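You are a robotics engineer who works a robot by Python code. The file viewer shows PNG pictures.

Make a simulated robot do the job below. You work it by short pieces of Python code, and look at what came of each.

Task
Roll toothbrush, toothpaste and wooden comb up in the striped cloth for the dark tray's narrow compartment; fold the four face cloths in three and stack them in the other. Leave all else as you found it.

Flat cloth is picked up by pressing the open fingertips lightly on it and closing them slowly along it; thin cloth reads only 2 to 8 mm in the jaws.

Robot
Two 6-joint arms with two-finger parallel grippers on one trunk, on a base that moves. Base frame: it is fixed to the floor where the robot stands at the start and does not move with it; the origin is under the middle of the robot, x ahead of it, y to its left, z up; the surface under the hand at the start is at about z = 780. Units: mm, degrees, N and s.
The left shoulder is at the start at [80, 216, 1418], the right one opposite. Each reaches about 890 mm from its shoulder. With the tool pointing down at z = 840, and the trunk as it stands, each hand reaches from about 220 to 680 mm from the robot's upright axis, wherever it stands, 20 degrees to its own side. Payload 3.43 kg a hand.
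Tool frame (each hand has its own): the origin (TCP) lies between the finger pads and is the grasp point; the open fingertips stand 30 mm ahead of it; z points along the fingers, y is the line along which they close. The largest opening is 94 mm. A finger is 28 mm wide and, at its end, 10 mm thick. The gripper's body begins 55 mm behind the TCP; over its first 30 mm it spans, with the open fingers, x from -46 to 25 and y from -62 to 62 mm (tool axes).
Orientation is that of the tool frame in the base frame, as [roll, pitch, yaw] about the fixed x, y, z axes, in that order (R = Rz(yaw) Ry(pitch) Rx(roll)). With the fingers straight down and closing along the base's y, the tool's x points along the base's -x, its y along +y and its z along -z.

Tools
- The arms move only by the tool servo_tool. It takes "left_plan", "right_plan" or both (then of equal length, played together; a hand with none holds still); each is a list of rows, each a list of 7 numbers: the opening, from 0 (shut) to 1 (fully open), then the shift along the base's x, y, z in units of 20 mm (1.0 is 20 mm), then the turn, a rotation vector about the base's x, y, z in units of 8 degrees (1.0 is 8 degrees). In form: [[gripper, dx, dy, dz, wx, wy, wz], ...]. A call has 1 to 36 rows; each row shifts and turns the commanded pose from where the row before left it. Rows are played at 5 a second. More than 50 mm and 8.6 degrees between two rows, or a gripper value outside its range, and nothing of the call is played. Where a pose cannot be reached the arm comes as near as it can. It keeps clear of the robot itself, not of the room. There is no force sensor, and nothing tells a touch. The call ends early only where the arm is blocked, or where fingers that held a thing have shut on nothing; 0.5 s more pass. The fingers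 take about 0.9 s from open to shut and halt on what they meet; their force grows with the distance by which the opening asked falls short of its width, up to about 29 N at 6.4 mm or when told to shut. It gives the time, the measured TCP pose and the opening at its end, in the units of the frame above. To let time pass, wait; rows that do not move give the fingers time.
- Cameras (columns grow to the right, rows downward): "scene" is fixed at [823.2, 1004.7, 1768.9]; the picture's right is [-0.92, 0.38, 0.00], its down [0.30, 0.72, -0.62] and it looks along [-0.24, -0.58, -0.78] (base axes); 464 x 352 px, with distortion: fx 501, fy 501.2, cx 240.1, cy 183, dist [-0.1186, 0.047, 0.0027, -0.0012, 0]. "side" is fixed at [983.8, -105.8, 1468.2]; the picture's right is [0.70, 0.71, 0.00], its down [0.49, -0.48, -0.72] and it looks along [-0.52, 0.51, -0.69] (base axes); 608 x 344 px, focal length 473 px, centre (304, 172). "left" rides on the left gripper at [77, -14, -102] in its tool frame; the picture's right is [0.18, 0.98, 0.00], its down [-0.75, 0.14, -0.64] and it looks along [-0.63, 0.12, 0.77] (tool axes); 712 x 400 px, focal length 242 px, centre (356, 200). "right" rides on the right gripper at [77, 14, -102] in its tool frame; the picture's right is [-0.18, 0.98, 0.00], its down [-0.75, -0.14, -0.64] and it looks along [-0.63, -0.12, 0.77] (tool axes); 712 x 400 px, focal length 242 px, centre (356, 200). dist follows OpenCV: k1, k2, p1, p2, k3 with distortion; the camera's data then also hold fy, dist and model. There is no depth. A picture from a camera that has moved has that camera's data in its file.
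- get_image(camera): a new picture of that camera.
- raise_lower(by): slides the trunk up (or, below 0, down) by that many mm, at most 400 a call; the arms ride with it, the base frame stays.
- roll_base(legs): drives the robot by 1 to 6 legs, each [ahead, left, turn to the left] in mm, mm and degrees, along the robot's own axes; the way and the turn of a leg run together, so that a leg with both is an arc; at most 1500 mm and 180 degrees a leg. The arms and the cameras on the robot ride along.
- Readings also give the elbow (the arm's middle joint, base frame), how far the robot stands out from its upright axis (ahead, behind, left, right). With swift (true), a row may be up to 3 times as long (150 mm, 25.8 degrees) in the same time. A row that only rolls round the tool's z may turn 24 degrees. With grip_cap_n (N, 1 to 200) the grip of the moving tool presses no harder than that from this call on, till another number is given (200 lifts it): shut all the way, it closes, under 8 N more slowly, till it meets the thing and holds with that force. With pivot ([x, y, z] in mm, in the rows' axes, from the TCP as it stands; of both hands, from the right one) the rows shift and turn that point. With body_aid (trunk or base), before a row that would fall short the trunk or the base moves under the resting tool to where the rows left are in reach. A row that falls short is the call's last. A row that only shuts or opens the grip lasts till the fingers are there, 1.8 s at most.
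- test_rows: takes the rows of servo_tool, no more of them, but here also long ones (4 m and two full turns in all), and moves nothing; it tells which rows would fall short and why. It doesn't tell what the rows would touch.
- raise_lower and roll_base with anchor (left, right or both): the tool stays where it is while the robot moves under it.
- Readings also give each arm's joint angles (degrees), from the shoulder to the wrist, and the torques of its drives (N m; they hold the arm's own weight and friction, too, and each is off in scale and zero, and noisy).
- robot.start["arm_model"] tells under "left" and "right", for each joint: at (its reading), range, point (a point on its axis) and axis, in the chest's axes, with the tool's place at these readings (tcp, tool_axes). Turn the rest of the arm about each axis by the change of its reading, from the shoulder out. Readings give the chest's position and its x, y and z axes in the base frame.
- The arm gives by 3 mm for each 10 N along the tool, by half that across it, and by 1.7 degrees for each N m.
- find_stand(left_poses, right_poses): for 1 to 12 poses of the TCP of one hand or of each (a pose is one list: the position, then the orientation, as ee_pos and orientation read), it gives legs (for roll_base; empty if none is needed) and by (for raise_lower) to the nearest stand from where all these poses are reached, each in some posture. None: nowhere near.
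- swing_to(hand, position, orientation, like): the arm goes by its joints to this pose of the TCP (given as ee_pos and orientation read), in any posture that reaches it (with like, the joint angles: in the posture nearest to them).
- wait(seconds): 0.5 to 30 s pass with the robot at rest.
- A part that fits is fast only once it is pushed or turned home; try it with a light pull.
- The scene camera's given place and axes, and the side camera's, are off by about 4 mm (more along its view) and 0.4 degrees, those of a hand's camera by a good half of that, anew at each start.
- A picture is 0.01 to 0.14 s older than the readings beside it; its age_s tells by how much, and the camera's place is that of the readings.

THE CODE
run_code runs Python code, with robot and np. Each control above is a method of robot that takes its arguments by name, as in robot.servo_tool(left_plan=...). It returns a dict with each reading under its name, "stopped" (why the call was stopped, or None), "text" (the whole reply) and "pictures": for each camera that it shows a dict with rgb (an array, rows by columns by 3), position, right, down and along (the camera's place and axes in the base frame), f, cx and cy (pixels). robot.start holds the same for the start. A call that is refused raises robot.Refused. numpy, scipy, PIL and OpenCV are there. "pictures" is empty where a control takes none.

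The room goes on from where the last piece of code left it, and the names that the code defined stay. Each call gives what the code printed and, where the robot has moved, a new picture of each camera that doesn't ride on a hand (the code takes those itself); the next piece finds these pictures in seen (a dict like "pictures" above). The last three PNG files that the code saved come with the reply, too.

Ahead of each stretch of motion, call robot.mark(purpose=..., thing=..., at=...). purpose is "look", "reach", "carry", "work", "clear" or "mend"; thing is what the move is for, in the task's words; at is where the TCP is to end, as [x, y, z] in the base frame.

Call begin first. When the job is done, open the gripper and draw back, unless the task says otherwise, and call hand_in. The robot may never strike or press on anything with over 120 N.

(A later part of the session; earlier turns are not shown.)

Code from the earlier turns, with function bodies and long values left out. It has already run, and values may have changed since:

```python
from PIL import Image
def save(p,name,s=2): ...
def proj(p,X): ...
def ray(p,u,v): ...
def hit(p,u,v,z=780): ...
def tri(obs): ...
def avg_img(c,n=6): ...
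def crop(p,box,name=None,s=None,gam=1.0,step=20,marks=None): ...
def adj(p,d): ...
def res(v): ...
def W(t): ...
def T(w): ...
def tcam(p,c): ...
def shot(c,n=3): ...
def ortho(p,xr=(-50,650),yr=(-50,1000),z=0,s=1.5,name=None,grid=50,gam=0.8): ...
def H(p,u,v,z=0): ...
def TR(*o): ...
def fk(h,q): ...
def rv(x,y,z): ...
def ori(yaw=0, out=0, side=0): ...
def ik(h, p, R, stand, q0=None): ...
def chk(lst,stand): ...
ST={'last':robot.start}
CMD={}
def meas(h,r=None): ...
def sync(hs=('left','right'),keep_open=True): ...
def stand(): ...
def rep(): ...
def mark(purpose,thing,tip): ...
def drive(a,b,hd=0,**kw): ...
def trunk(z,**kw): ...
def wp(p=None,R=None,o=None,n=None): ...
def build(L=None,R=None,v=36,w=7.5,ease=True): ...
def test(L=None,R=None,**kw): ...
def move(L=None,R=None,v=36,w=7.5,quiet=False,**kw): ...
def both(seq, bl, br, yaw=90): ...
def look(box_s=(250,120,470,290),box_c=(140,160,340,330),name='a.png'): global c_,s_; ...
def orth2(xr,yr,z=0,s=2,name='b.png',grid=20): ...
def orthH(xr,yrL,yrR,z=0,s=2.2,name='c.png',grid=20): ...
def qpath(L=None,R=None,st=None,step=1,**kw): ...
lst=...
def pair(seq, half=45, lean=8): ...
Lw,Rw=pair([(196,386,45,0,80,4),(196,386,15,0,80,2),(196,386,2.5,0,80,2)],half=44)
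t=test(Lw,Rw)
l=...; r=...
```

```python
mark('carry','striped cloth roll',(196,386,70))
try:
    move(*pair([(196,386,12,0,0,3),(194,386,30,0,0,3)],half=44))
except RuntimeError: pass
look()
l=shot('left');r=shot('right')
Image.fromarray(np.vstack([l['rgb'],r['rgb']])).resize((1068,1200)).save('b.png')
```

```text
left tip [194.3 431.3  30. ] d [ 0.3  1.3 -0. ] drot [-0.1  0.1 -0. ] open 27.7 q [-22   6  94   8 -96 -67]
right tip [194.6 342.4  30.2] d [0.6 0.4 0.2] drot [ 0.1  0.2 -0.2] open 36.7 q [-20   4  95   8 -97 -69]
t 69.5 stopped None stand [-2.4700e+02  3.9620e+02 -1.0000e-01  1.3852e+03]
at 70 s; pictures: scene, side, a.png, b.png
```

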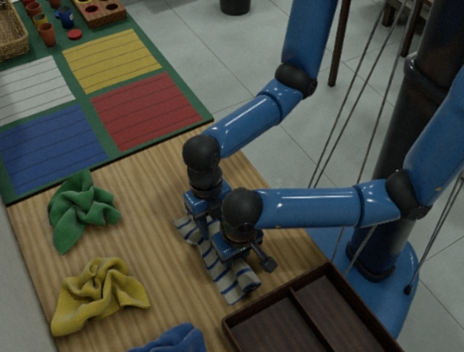

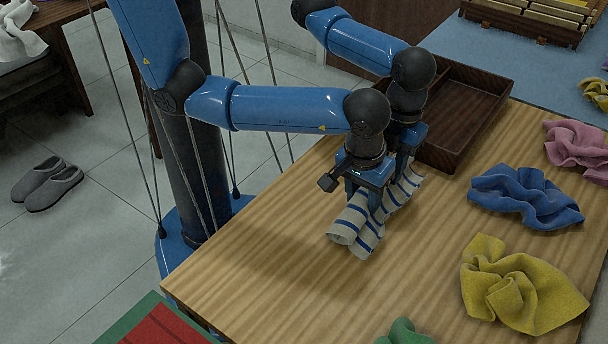

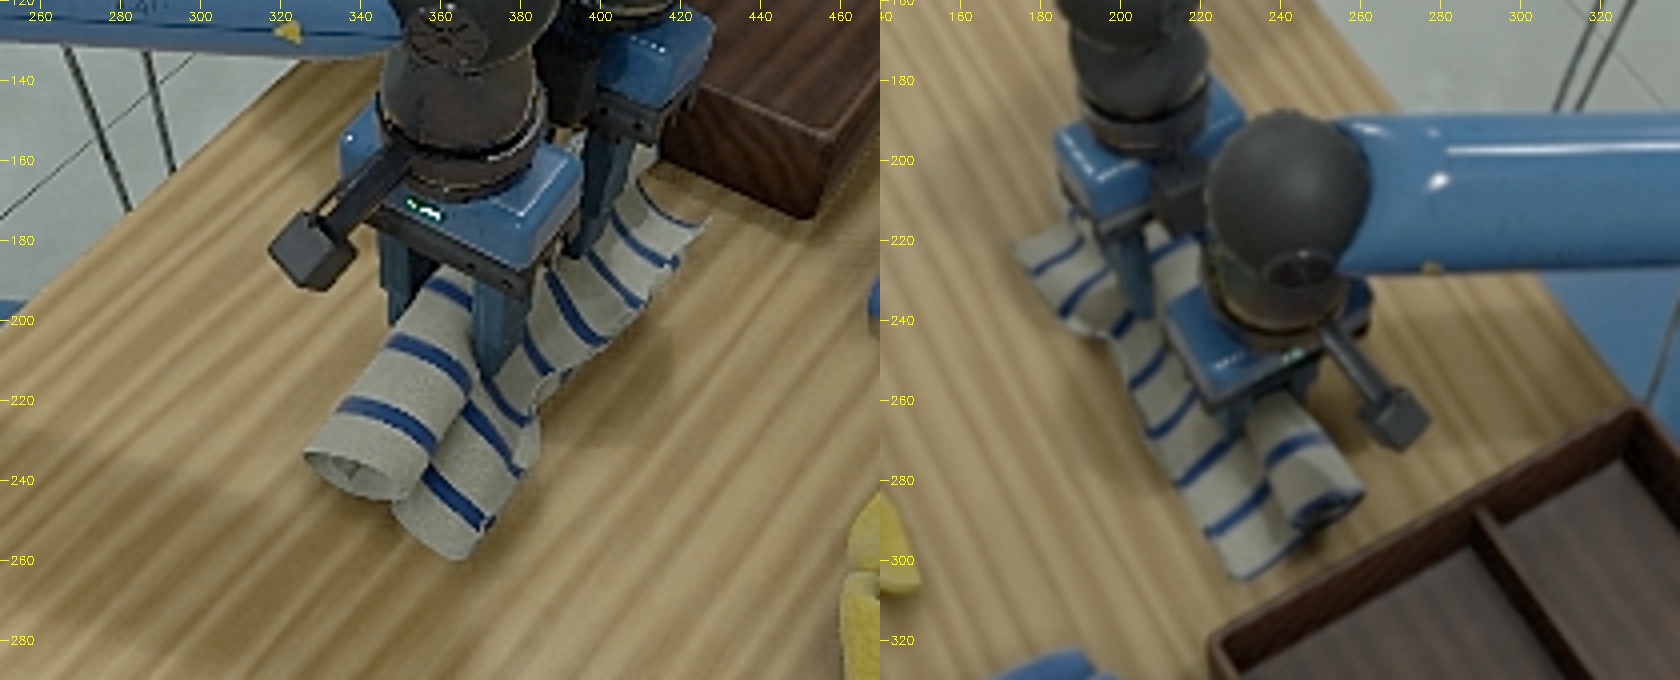

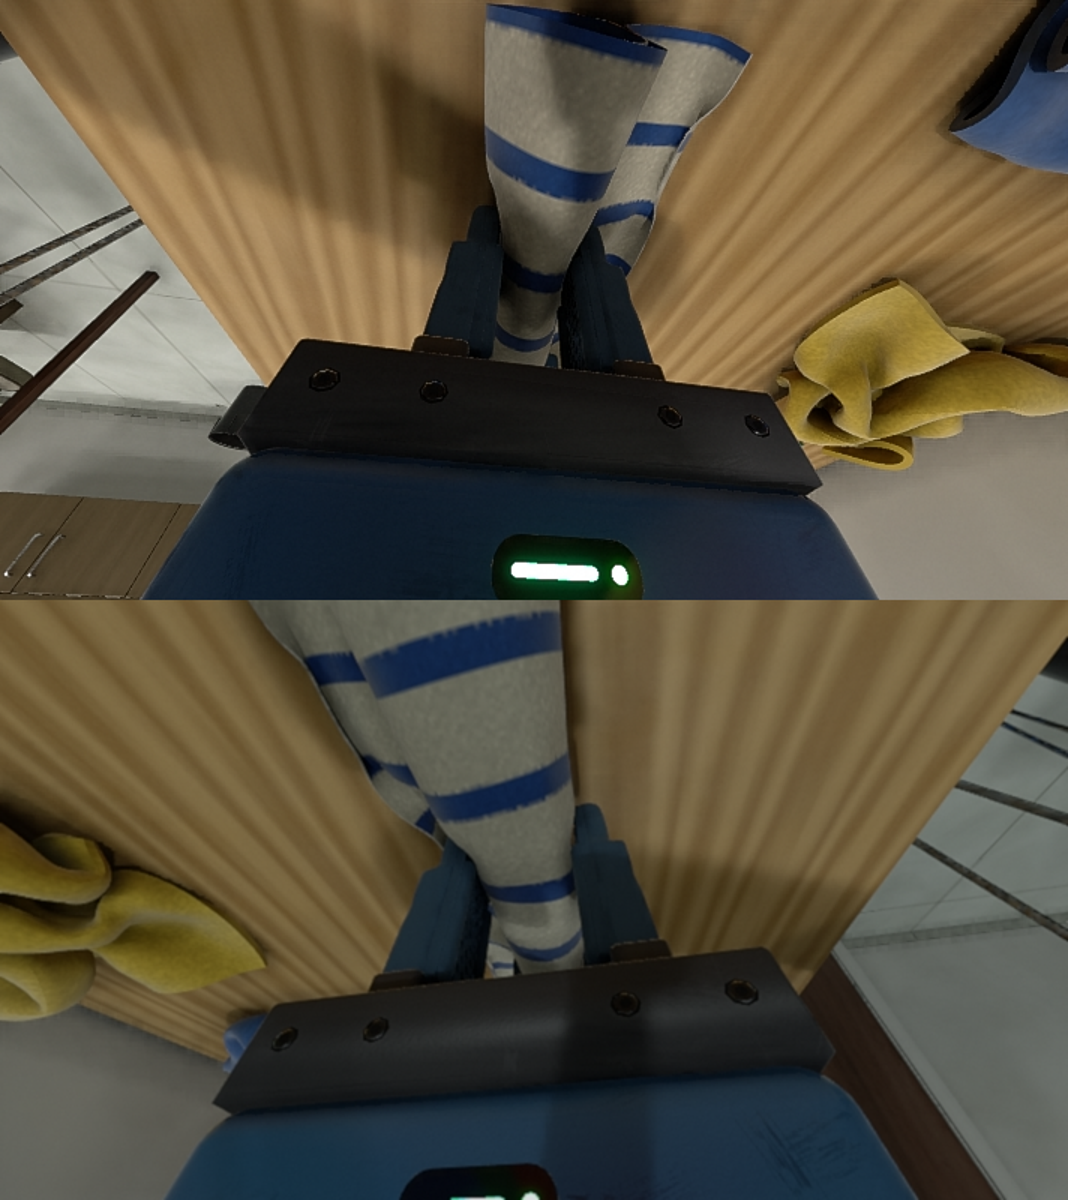

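```python
def plist(seq,half=44):
    L,R=pair(seq,half); o=[]
    for i,(x,y) in enumerate(zip(L,R)):
        o+=[('L%d'%i,'left',np.array(x['p'])-30*x['R'][:,2],x['R']),('R%d'%i,'right',np.array(y['p'])-30*y['R'][:,2],y['R'])]
    return o
seq=[(70,690,125,0,0,1),(-28,728,100,0,0,1),(-28,728,66,0,0,1),(78,728,9,0,0,1)]
for st in [(-290,696,0,1435),(-270,660,0,1445)]: chk(plist(seq),st)
```

```text
stand (-290, 696, 0, 1435)
  L0             left  err   0.0 [ -27   -5  114    7 -105  -61] elbow [-208  910  290]
  R0             right err   0.0 [ -25   -6  115    7 -105  -62] elbow [-212  479  290]
  L1             left  err   0.0 [-30 -23 124   7 -97 -58] elbow [-303  966  307]
  R1             right err   0.0 [-43 -17 120   6 -98 -46] elbow [-260  434  297]
  L2             left  err   0.0 [-30 -23 118   7 -91 -59] elbow [-304  966  307]
  R2             right err   0.0 [-43 -17 114   6 -91 -46] elbow [-261  432  297]
  L3             left  err   0.0 [-20  -7  95   8 -85 -70] elbow [-218  915  291]
  R3             right err   0.0 [-31  -3  91   7 -84 -60] elbow [-194  490  291]
stand (-270, 660, 0, 1445)
  L0             left  err   0.0 [ -23  -11  118    8 -103  -65] elbow [-220  888  302]
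  R0             right err   0.0 [ -33   -6  113    7 -103  -55] elbow [-194  442  300]
  L1             left  err   0.0 [-24 -29 126   7 -94 -66] elbow [-321  933  330]
  R1             right err   0.0 [-52 -15 116   5 -95 -37] elbow [-224  401  305]
  L2             left  err   0.0 [-24 -29 120   7 -88 -66] elbow [-320  932  329]
  R2             right err   0.0 [-52 -15 110   5 -89 -38] elbow [-225  400  305]
  L3             left  err   0.0 [-15 -12  97   8 -84 -76] elbow [-226  885  302]
  R3             right err   0.0 [-38  -2  88   6 -81 -53] elbow [-171  459  301]
at 70 s; pictures: none, as the robot has not moved
```

```python
mark('carry','striped cloth roll',(78,728,9))
trunk(1445)
move(*pair([(130,386,122,0,0,4)],half=44))
drive(-285,700)
look((300,20,520,190),(200,182,420,352))
l=shot('left');r=shot('right')
Image.fromarray(np.vstack([l['rgb'],r['rgb']])).resize((1068,1200)).save('b.png')
```

```text
left tip [193.7 430.9  80.5] d [0. 0. 0.] drot [0. 0. 0.] open 15.2 q [-22   5  95   8 -98 -66]
right tip [195.5 342.6  80.1] d [0. 0. 0.] drot [0. 0. 0.] open 24.6 q [-20   4  97   7 -98 -69]
t 70.8 stopped the held thing left the tool; the commanded pose is now the measured one stand [-2.4660e+02  3.9620e+02 -1.0000e-01  1.4282e+03]
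left tip [129.9 430.4 122.6] d [-0.1  0.4  0.6] drot [-0.2  0.1  0.1] open 0.0 q [ -26   -3  112    8 -106  -61]
right tip [129.7 341.6 122.8] d [-0.3 -0.4  0.8] drot [ 0.  -0.   0.2] open 0.0 q [ -23   -4  114    8 -106  -64]
t 72.4 stopped None stand [-2.4680e+02  3.9630e+02 -1.0000e-01  1.4294e+03]
left tip [ 91.2 741.  123. ] d [0. 0. 0.] drot [0. 0. 0.] open 0.0 q [ -27   -3  112    7 -106  -61]
right tip [ 90.6 652.7 122.7] d [0. 0. 0.] drot [0. 0. 0.] open 0.0 q [ -23   -4  114    8 -106  -64]
t 75.3 stopped None stand [-285.9  707.6    0.  1429.4]
at 75 s; pictures: scene, side, a.png, b.png
```

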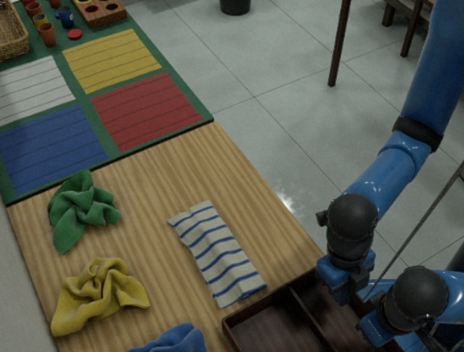

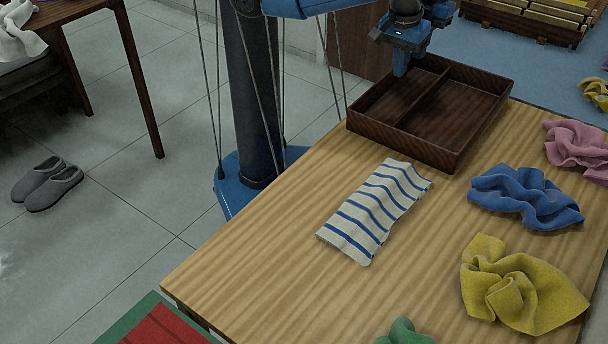

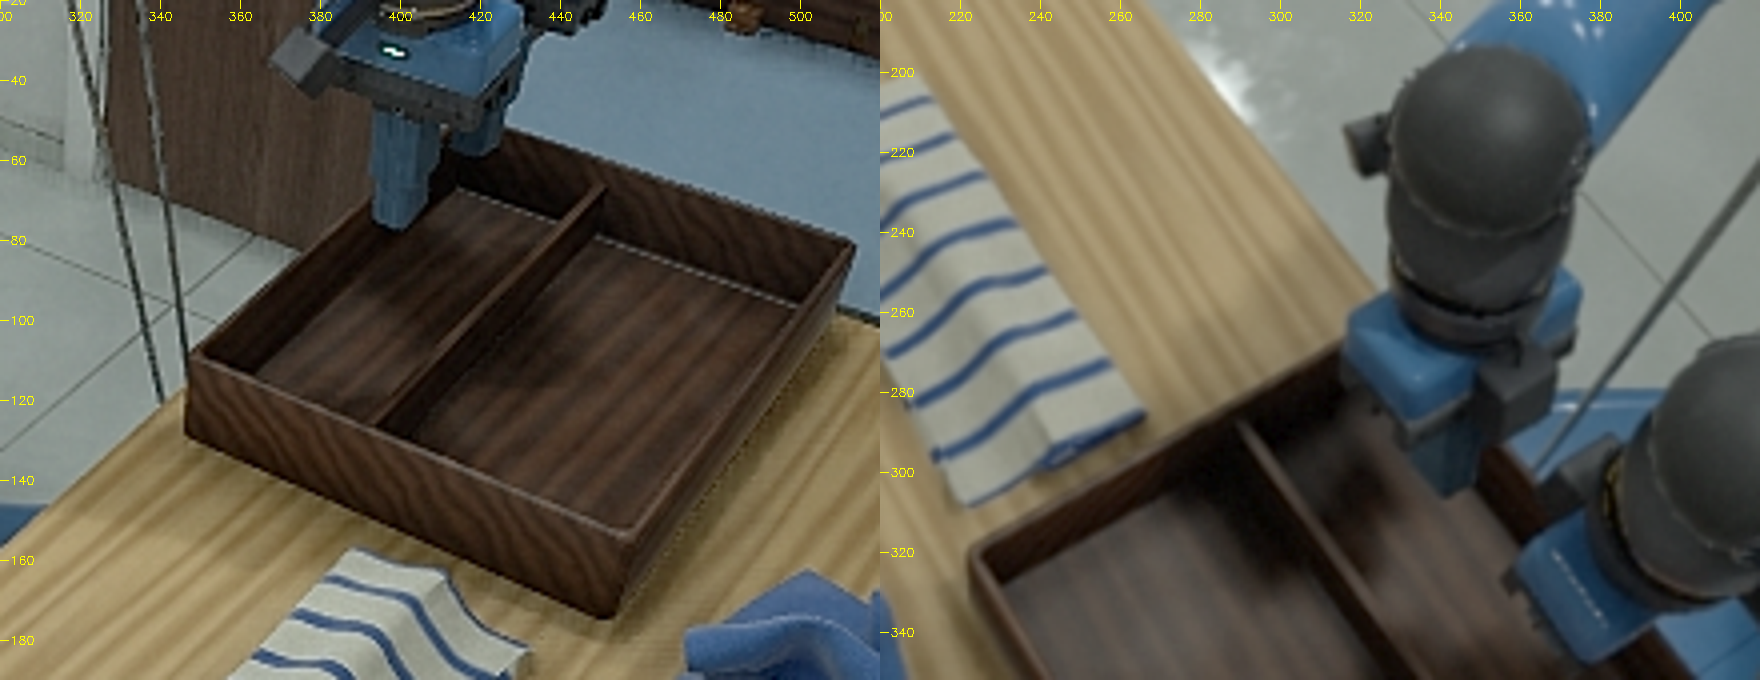

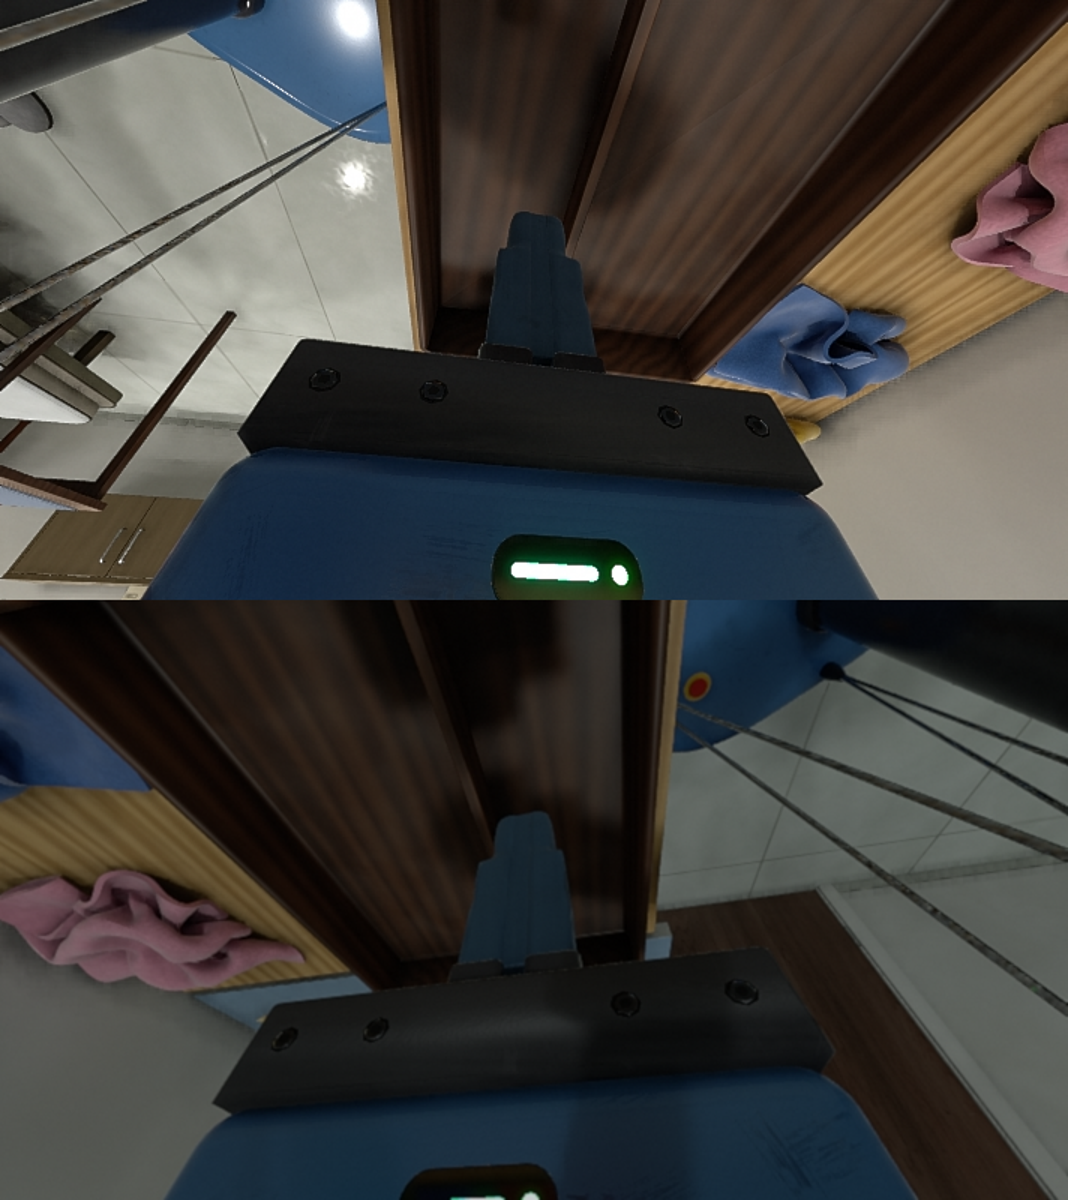

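```python
def _after(r):
    ST['last']=r; sync(); rep()
    if r['stopped']: raise RuntimeError(r['stopped'])
    return r
def drive(a,b,hd=0,**kw):
    s=stand(); dh=hd-s[2]; d=np.array([a-s[0],b-s[1],0.]); d=rv(0,0,-(s[2]+dh/2))@d
    return _after(robot.roll_base(legs=[[float(d[0]),float(d[1]),float(dh)]],**kw))
def trunk(z,**kw): return _after(robot.raise_lower(by=float(z-stand()[3]),**kw))
s_=shot('side',10);c_=shot('scene',10)
i1=crop(s_,(305,150,445,275),s=7,gam=.8);i2=crop(c_,(160,193,275,318),s=7,gam=.7)
Image.fromarray(np.hstack([i1,i2])).save('a.png')
orth2((100,340),(200,560),6,2.3)
chk([('L','left',(195,484,32),ori(-90)),('R','right',(195,262,32),ori(90)),('L','left',(195,484,150),ori(-90)),('R','right',(195,262,150),ori(90)),('L','left',(30,827,92),ori(-90,-28)),('R','right',(30,605,92),ori(90,-28))],stand())
```

```text
stand (np.float64(-285.91743578512586), np.float64(707.5705688580174), 0.0, 1429.4)
  L              left  err  30.8 [-48  48  12   0 -56 -42] elbow [ -7 705 437]
  R              right err   0.0 [  30   19   63    0  -82 -120] elbow [-73 416 319]
  L              left  err   0.0 [-48  45  41   0 -85 -42] elbow [-17 715 418]
  R              right err   0.0 [  30   18   86    0 -104 -120] elbow [-80 420 315]
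  L              left  err  22.6 [ -16   -4   97    9 -115  -71] elbow [-195  920  285]
  R              right err  20.9 [ -19   -3   96   10 -115  -68] elbow [-189  498  285]
at 75 s; pictures: a.png, b.png
```

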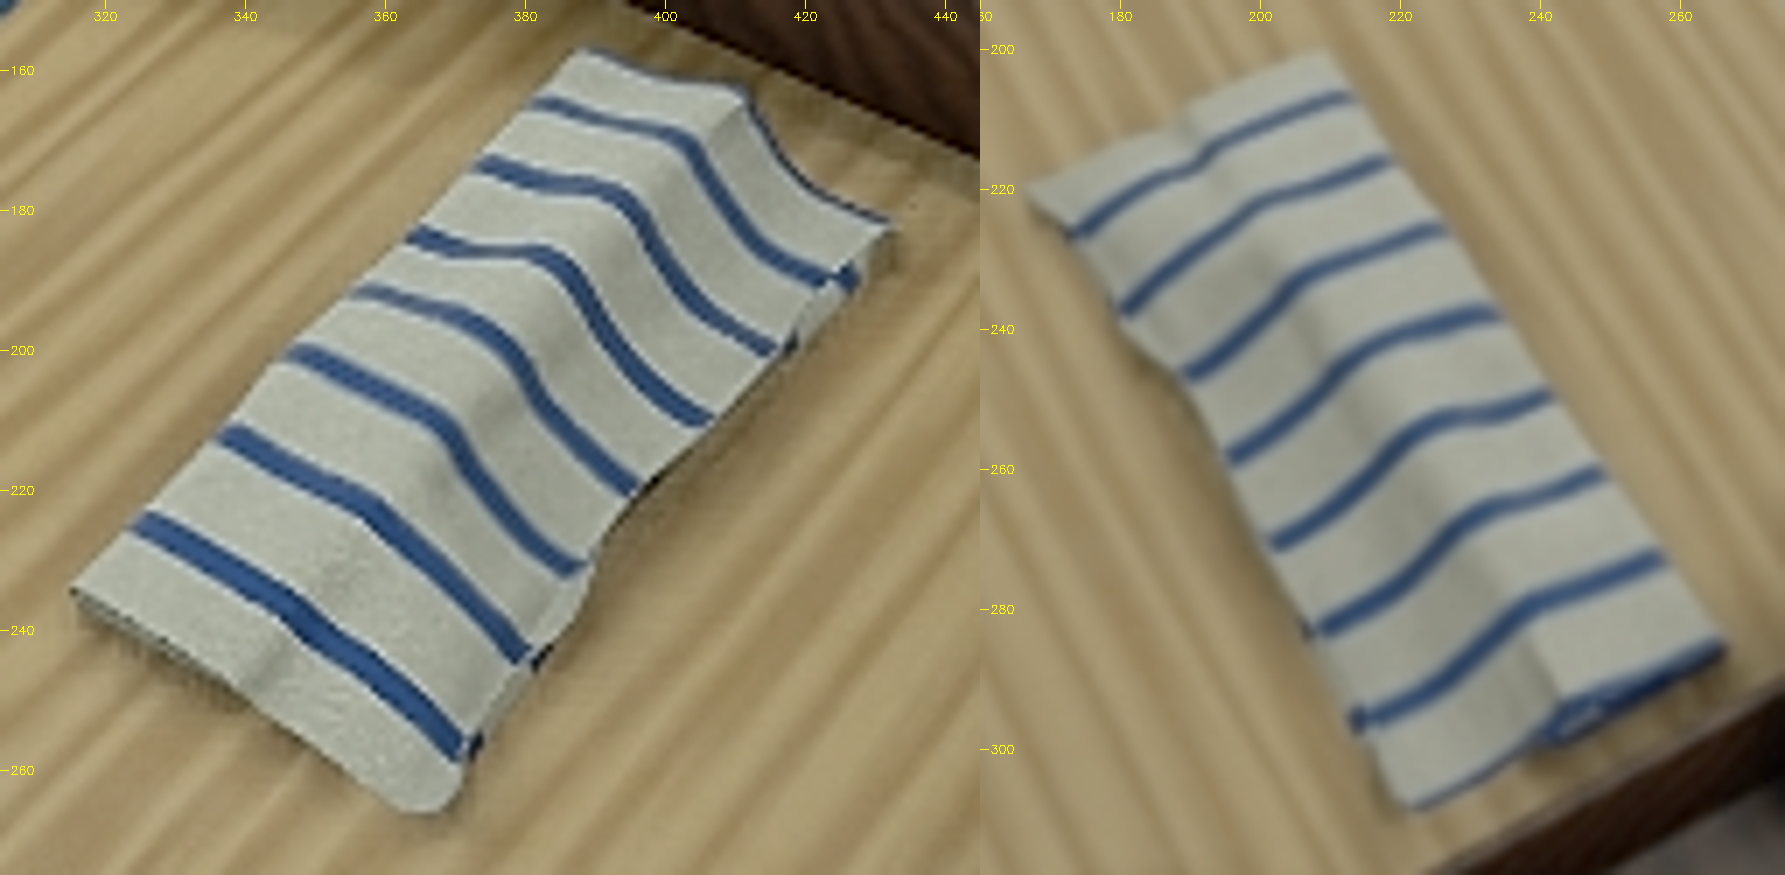

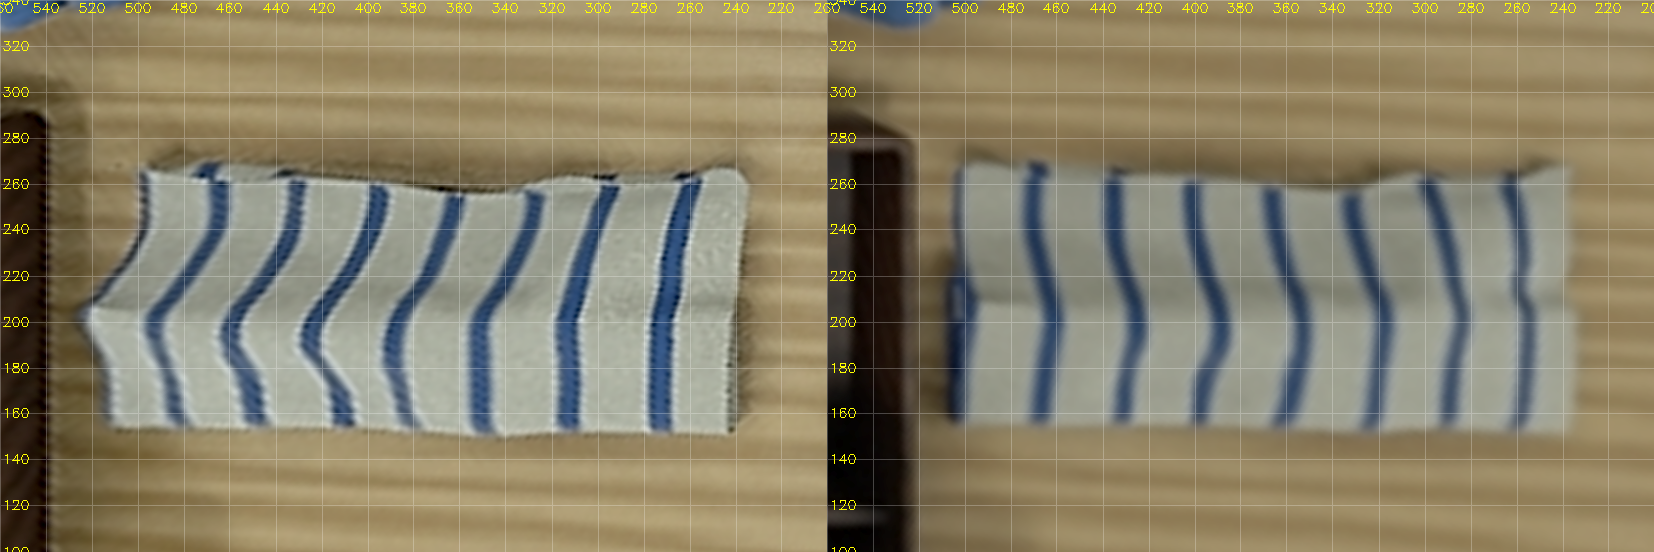

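```python
mark('mend','striped cloth roll',(187,373,45))
drive(-280,600)
Lw=[wp((150,540,110),ori(-90),50),wp((187,482,45),ori(-90),80)]
Rw=[wp((150,380,105),ori(90),50),wp((187,264,45),ori(90),80)]
t=test(Lw,Rw)
if 'every row' in t:
    move(Lw,Rw)
    l=shot('left');r=shot('right')
    Image.fromarray(np.vstack([l['rgb'],r['rgb']])).resize((1068,1200)).save('b.png')
    orthH((120,300),(340,560),(190,410),8,3.5)
```

```text
left tip [ 97.5 630.8 123.1] d [0. 0. 0.] drot [0. 0. 0.] open 0.0 q [ -27   -3  112    7 -106  -61]
right tip [ 96.7 542.5 122.5] d [0. 0. 0.] drot [0. 0. 0.] open 0.0 q [ -23   -4  114    8 -106  -64]
t 77.2 stopped None stand [-2.7970e+02  5.9700e+02 -2.0000e-01  1.4294e+03]
rows 9
every row is in reach
left tip [187.1 483.3  44.5] d [ 0.1  1.3 -0.5] drot [-0.1 -0.3  0. ] open 80.3 q [-41  26  60   0 -86 -49]
right tip [187.6 264.7  44. ] d [ 0.6  0.7 -1. ] drot [0.1 0.2 0.2] open 80.3 q [  17    8   86    0  -94 -107]
t 79.9 stopped None stand [-2.7890e+02  5.9820e+02 -2.0000e-01  1.4294e+03]
at 80 s; pictures: scene, side, b.png, c.png
```

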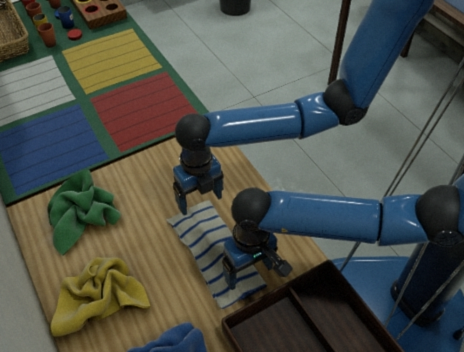

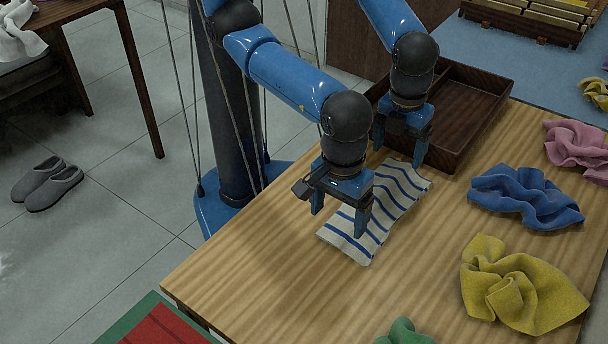

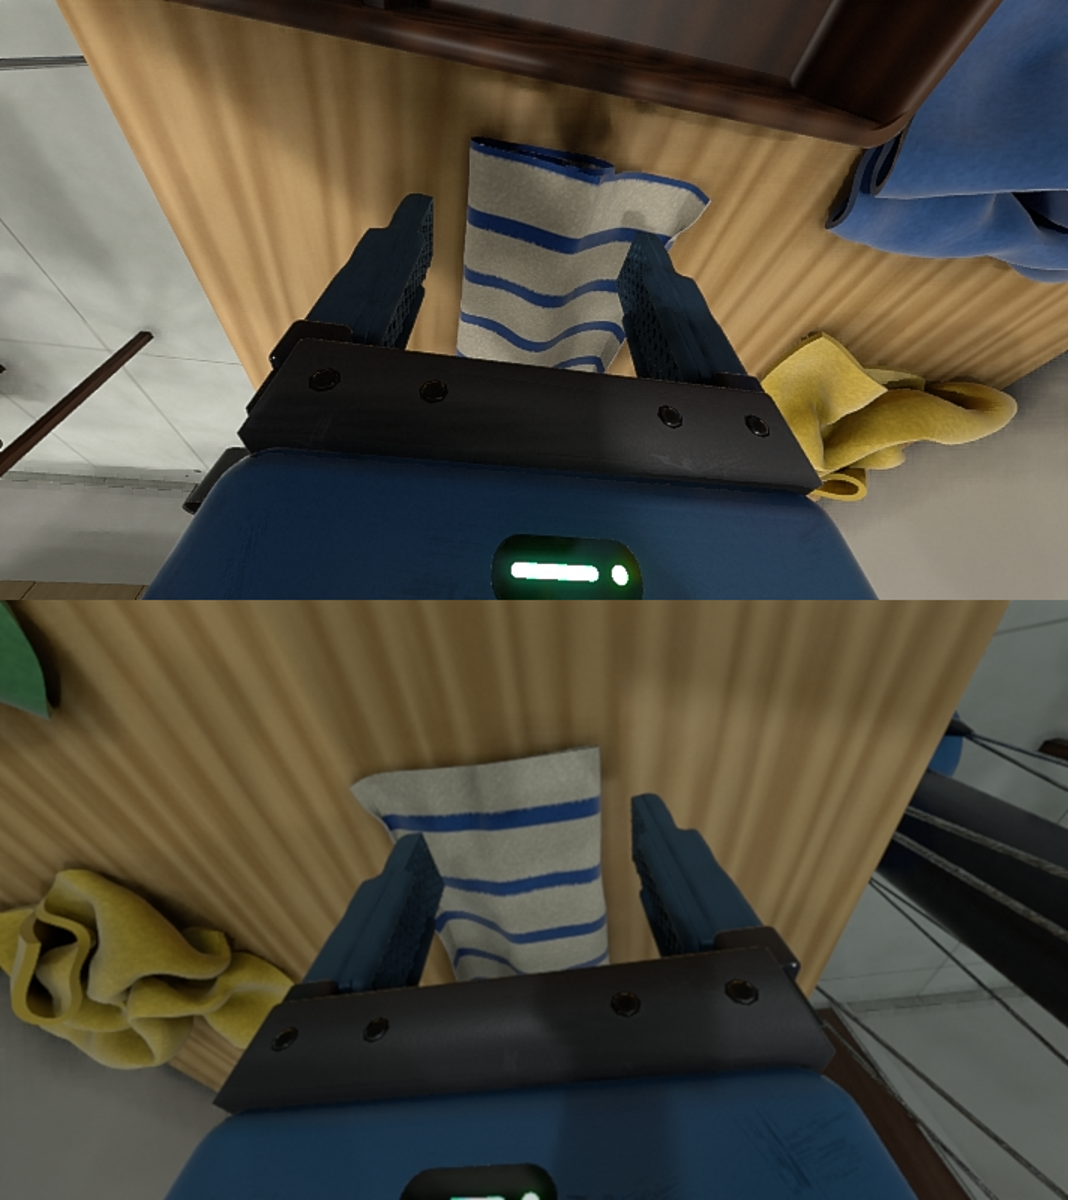

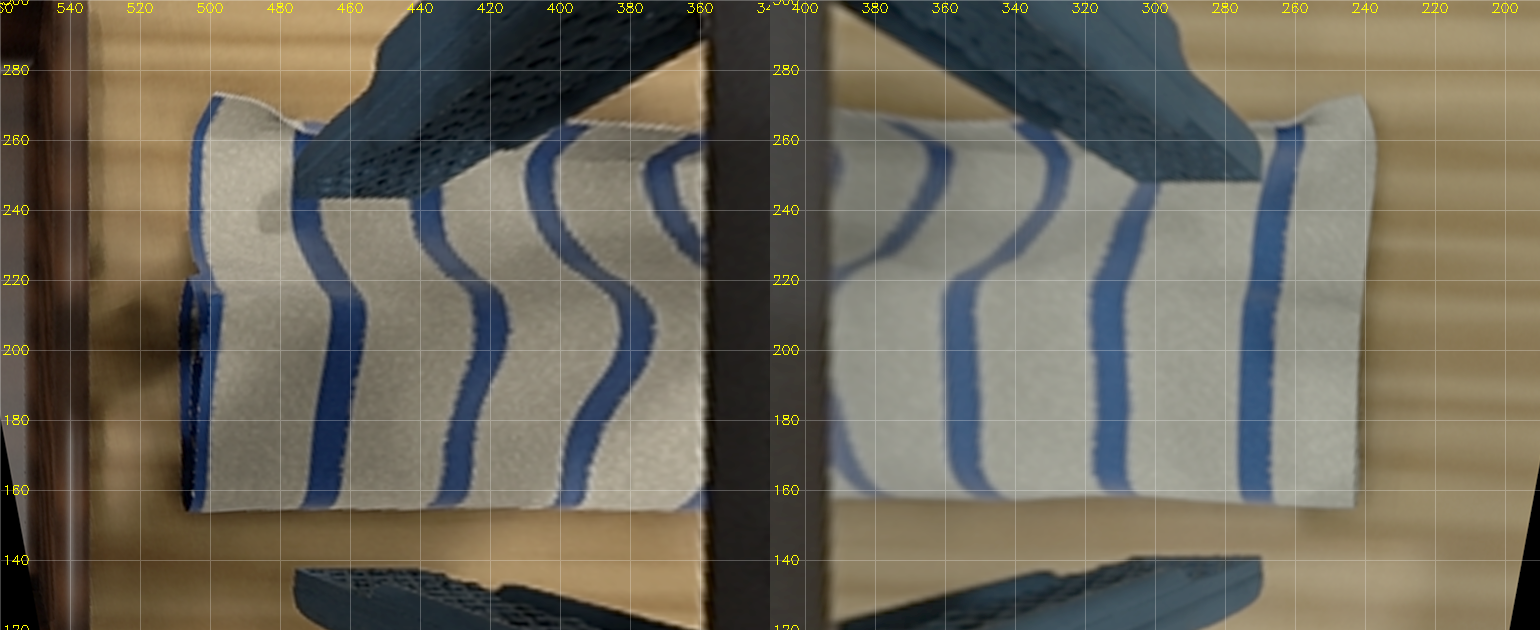

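```python
mark('mend','striped cloth roll',(187,373,1.5))
move(*both([(187,15,0,78,2),(187,1.5,0,78,2)],481,264),quiet=True)
move(*both([(187,1.5,0,36,6),(187,5,0,0,6,1),(187,5,0,0,2,1)],481,264),grip_cap_n=200)
look()
l=shot('left');r=shot('right')
Image.fromarray(np.vstack([l['rgb'],r['rgb']])).resize((1068,1200)).save('b.png')
```

```text
left tip [187.7 481.6   4.8] d [ 0.7  1.6 -0.2] drot [-0.1 -0.2  0. ] open 7.0 q [-41  29  47   0 -76 -49]
right tip [187.6 265.2   4.6] d [ 0.6  0.2 -0.4] drot [0.2 0.  0.2] open 6.6 q [  17    8   78    0  -87 -107]
t 101.5 stopped None stand [-2.7940e+02  5.9880e+02 -2.0000e-01  1.4294e+03]
at 102 s; pictures: scene, side, a.png, b.png
```

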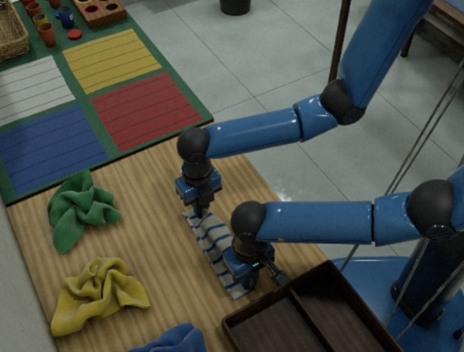

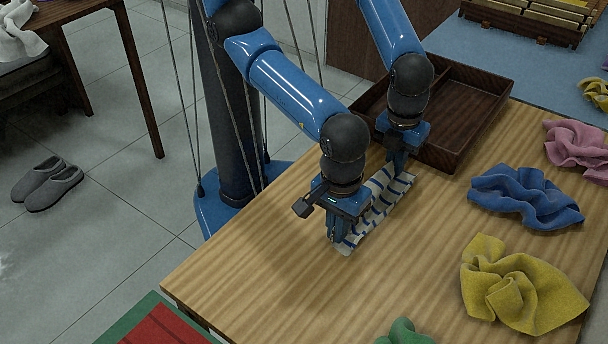

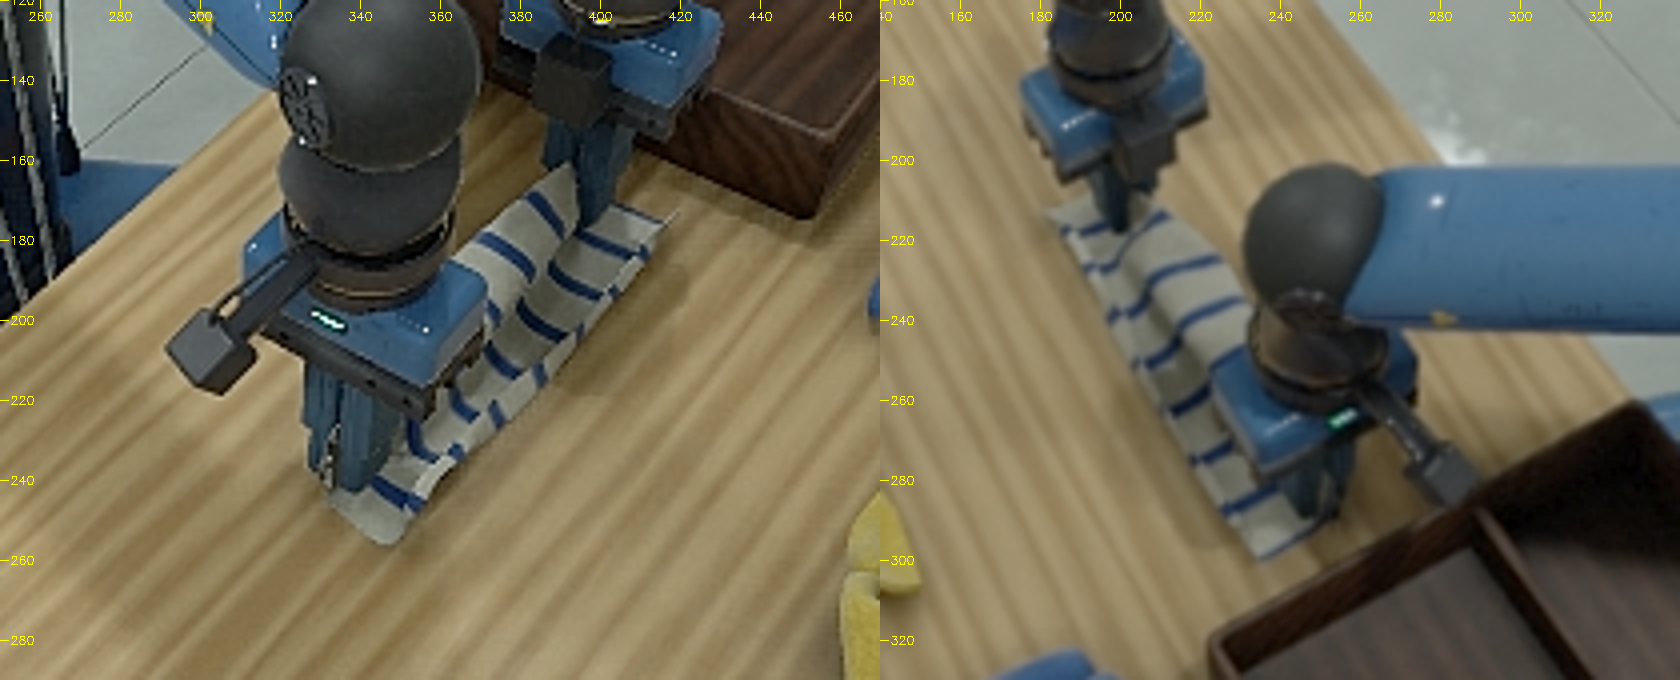

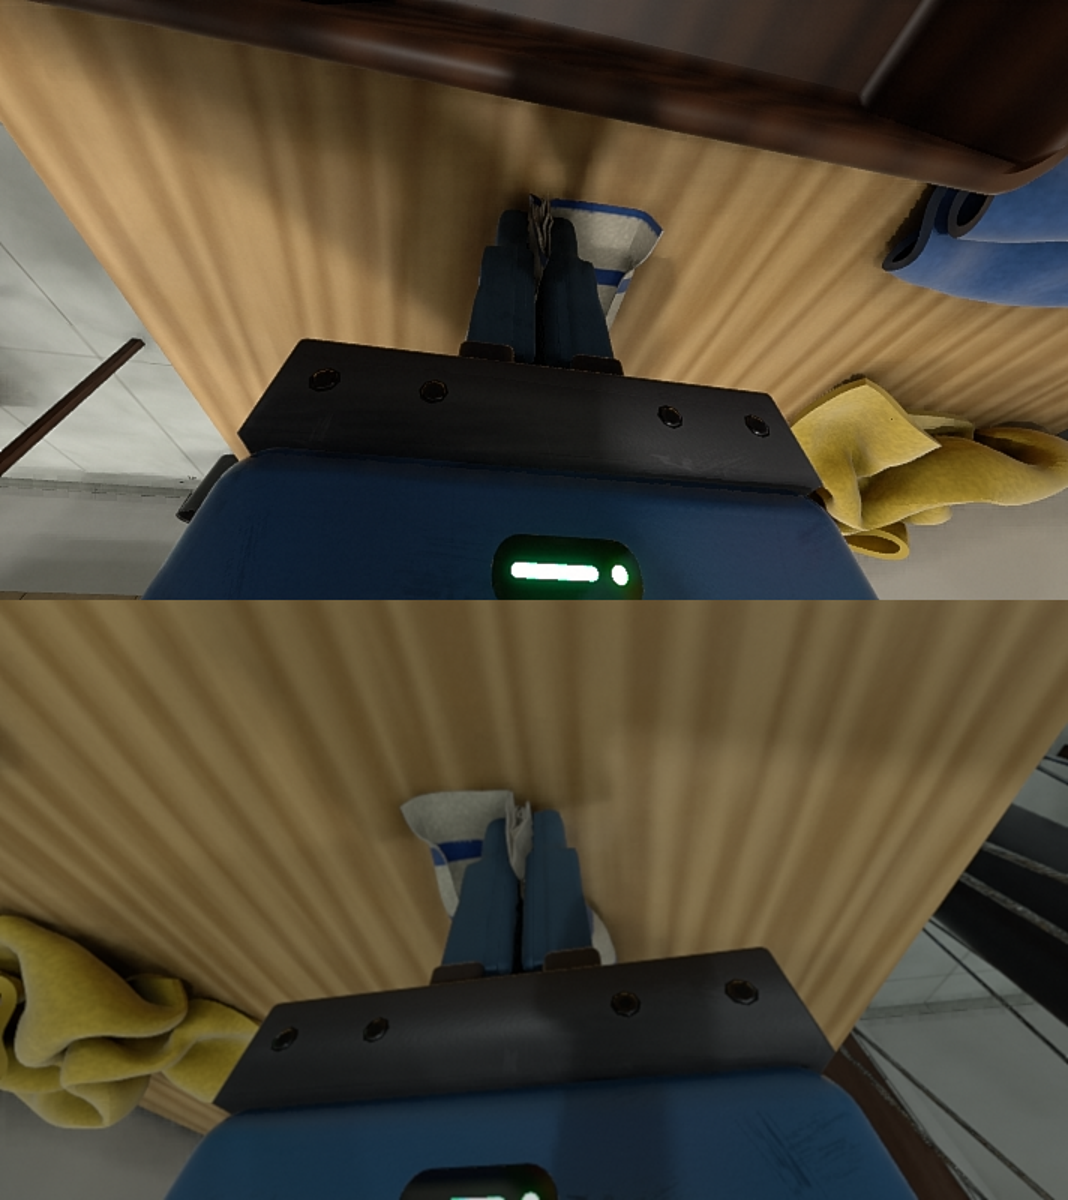

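```python
mark('carry','striped cloth roll',(78,716,9))
move(*both([(185,25,0,0,3,1),(165,85,0,0,4,2)],481,264))
look((270,90,490,260),(160,150,360,320))
l=shot('left');r=shot('right')
Image.fromarray(np.vstack([l['rgb'],r['rgb']])).resize((1068,1200)).save('b.png')
```

```text
left tip [165.6 480.9  84.6] d [ 0.6  1.9 -0.4] drot [-0.1 -0.2  0. ] open 7.0 q [-42  23  72   0 -95 -48]
right tip [165.4 266.8  84.4] d [ 0.4  0.8 -0.6] drot [0.2 0.  0.2] open 6.6 q [  18    4   98    0 -102 -108]
t 103.5 stopped None stand [-2.7900e+02  5.9860e+02 -2.0000e-01  1.4294e+03]
at 104 s; pictures: scene, side, a.png, b.png
```

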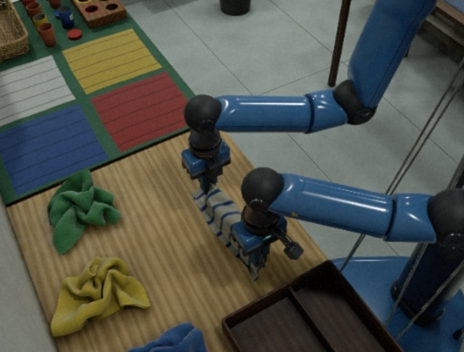

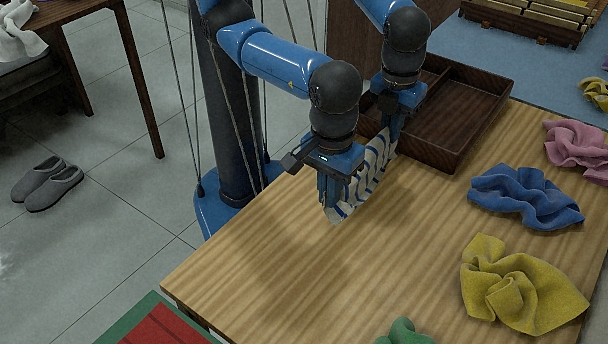

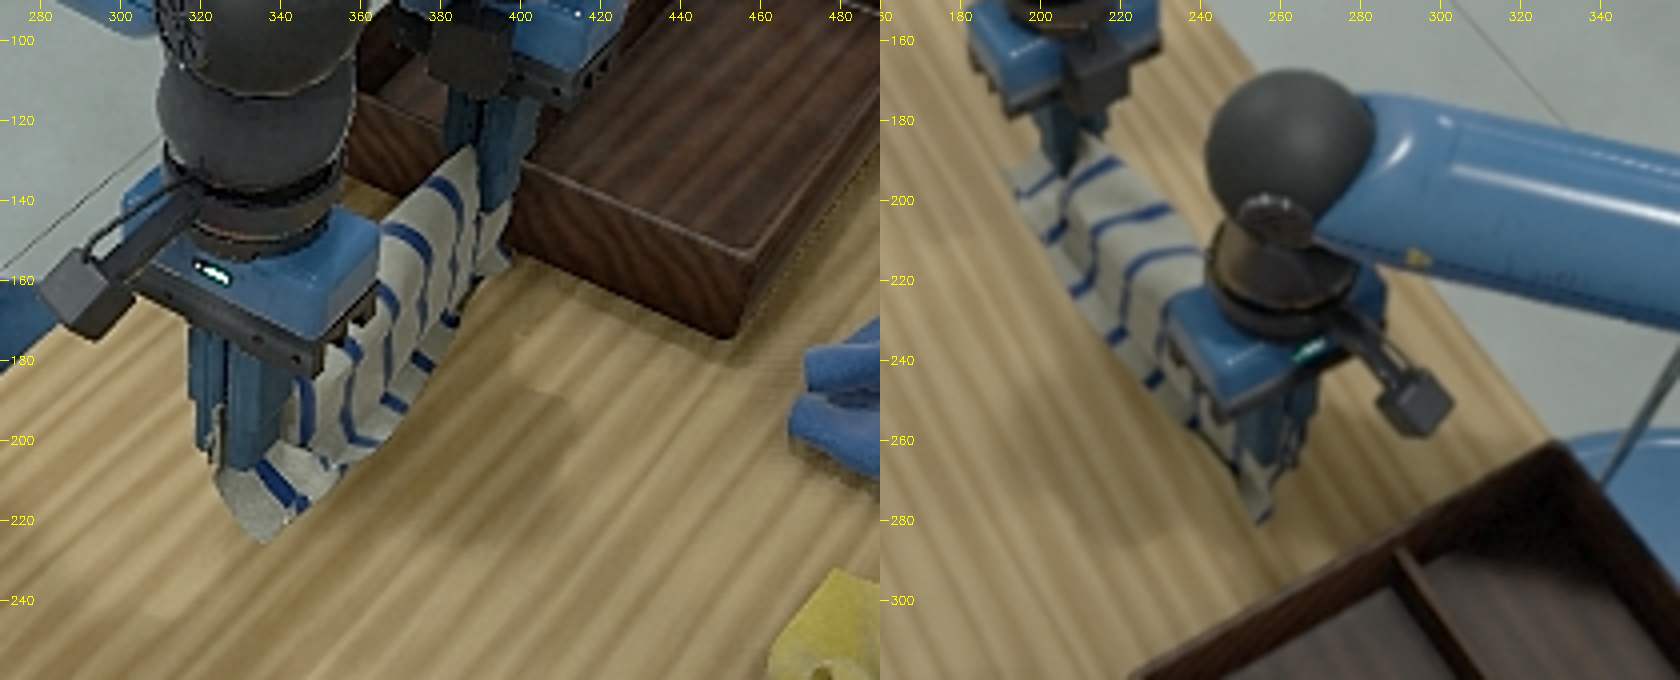

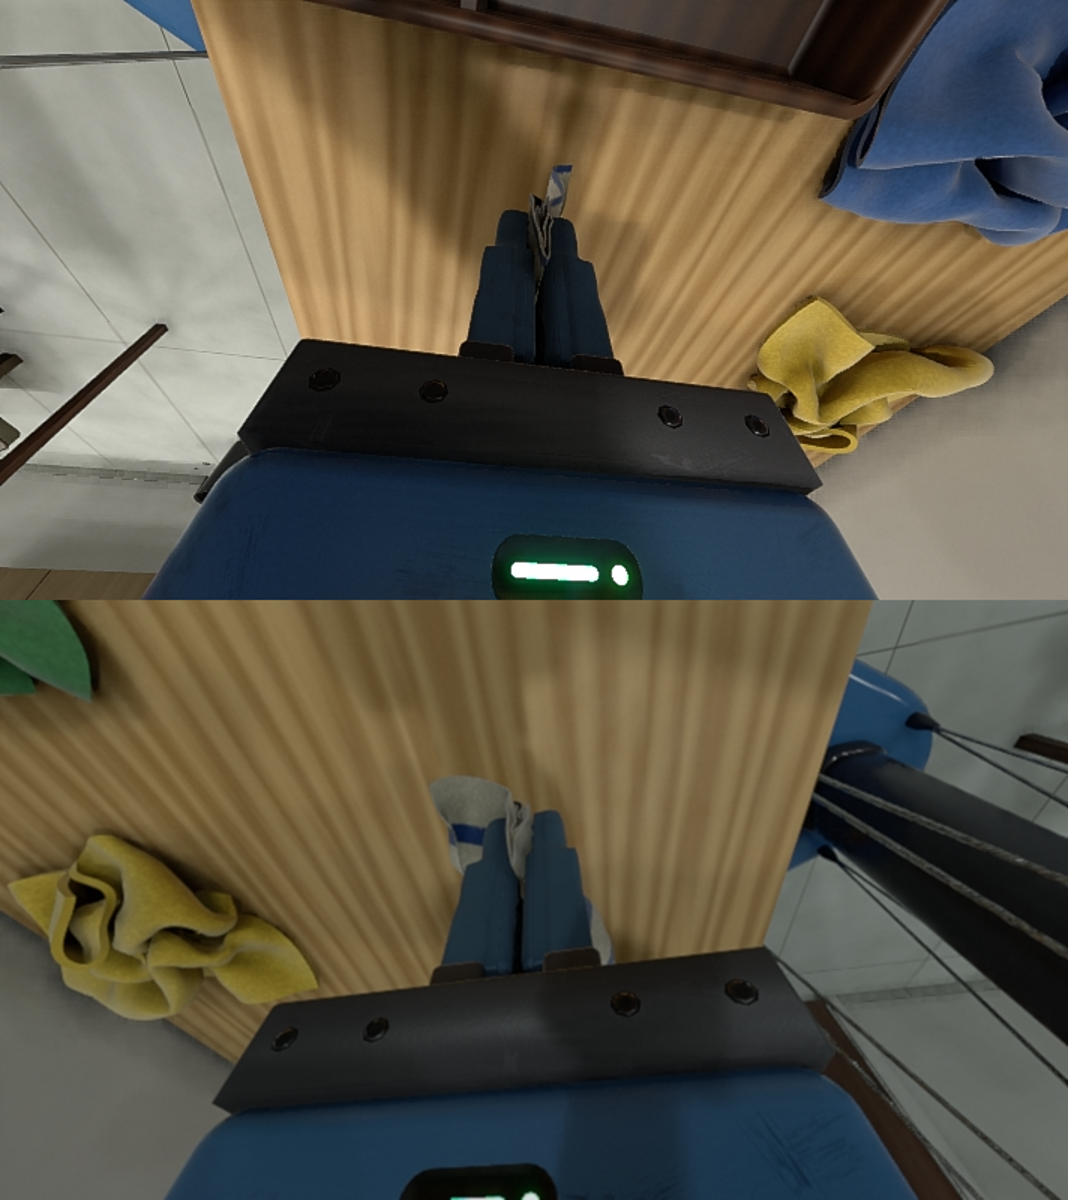

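```python
print('R corner',TR((s_,336,225.75),(r,289,122),(c_,191,193.5)))
print('L corner',TR((c_,255.5,280.75),(l,380,110.7),(s_,398.5,155)))
print('stripe3',TR((s_,371.8,193),(c_,207.5,224)))
print('stripe4',TR((s_,378.5,182.5),(c_,216.3,235)))
print('stripe5',TR((s_,384.8,170.5),(c_,226,247)))
def two(seq,half,yaw=90):
    L=[wp((a,b+half,z),ori(-yaw,out),o,n) for a,b,z,out,o,n in seq]
    R=[wp((a,b-half,z),ori(yaw,out),o,n) for a,b,z,out,o,n in seq]
    return L,R
print(CMD['left'][0],CMD['right'][0])
seq=[(60,420,118,3,0,4),(-15,560,105,2,0,4),(-22,714,85,0,0,4),(-18,714,72,0,0,2),(55,714,70,-8,0,4)]
qpath(*two(seq,106.5)); test(*two(seq,106.5))
```

```text
R corner (array([200. , 239.8,  68.1]), array([3.1, 3.5, 1.9]))
L corner (array([181.5, 496.7,  37.2]), array([1.1, 0.8, 1.8]))
stripe3 (array([208.3, 338.3,  71.1]), array([0.3, 0.3]))
stripe4 (array([204.2, 371.5,  68.3]), array([0.4, 0.4]))
stripe5 (array([199. , 407.7,  67.3]), array([2.2, 2.2]))
[165. 479.  85.] [165. 266.  85.]
left maxerr 0.0 at 3 qmin [ -49  -29   82   -2 -108  -92] qmax [  2  18 128   0 -96 -41]
right maxerr 0.0 at 4 qmin [ -52  -27   98   -1 -106 -108] qmax [  18    1  130    5 -100  -38]
rows 20
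every row is in reach
at 104 s; pictures: scene, side
```

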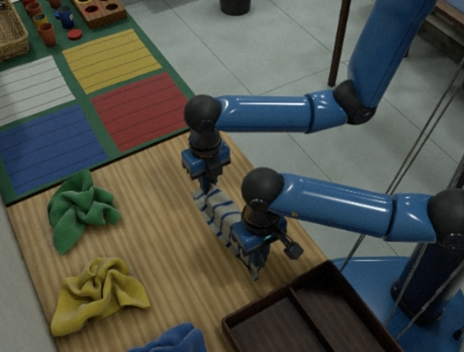

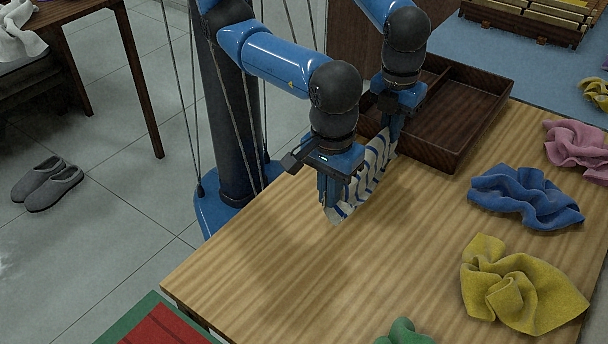

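```python
seq=[(80,375,65,-14,0,4),(40,375,40,-28,0,3),(55,375,30,-28,0,2),(85,375,21,-25,0,3),(118,375,12,-14,0,3),(140,375,7,5,0,3)]
qpath(*two(seq,106.5)); t=test(*two(seq,106.5))
if 'every row' in t:
    mark('work','striped cloth roll',(140,375,7))
    move(*two(seq,106.5))
    look((250,110,470,280),(160,160,360,330))
    l=shot('left');r=shot('right')
    Image.fromarray(np.vstack([l['rgb'],r['rgb']])).resize((1068,1200)).save('b.png')
```

```text
left maxerr 0.0 at 0 qmin [ -46   18   46   -4 -103  -51] qmax [-41  29  74  19 -79 -43]
right maxerr 3.2 at 6 qmin [  16   -2   78   -9 -115 -110] qmax [  19    8   99    2  -84 -107]
rows 18
every row is in reach
left tip [140.  482.8   6.6] d [-0.   1.3 -0.4] drot [-0.3 -0.1 -0.1] open 7.0 q [-46  18  65  -4 -79 -44]
right tip [139.8 269.2   6.2] d [-0.2  0.7 -0.8] drot [-0.1  0.3  0.2] open 6.6 q [  20   -2   91    2  -84 -110]
t 108.3 stopped None stand [-2.7970e+02  5.9870e+02 -2.0000e-01  1.4294e+03]
at 108 s; pictures: scene, side, a.png, b.png
```

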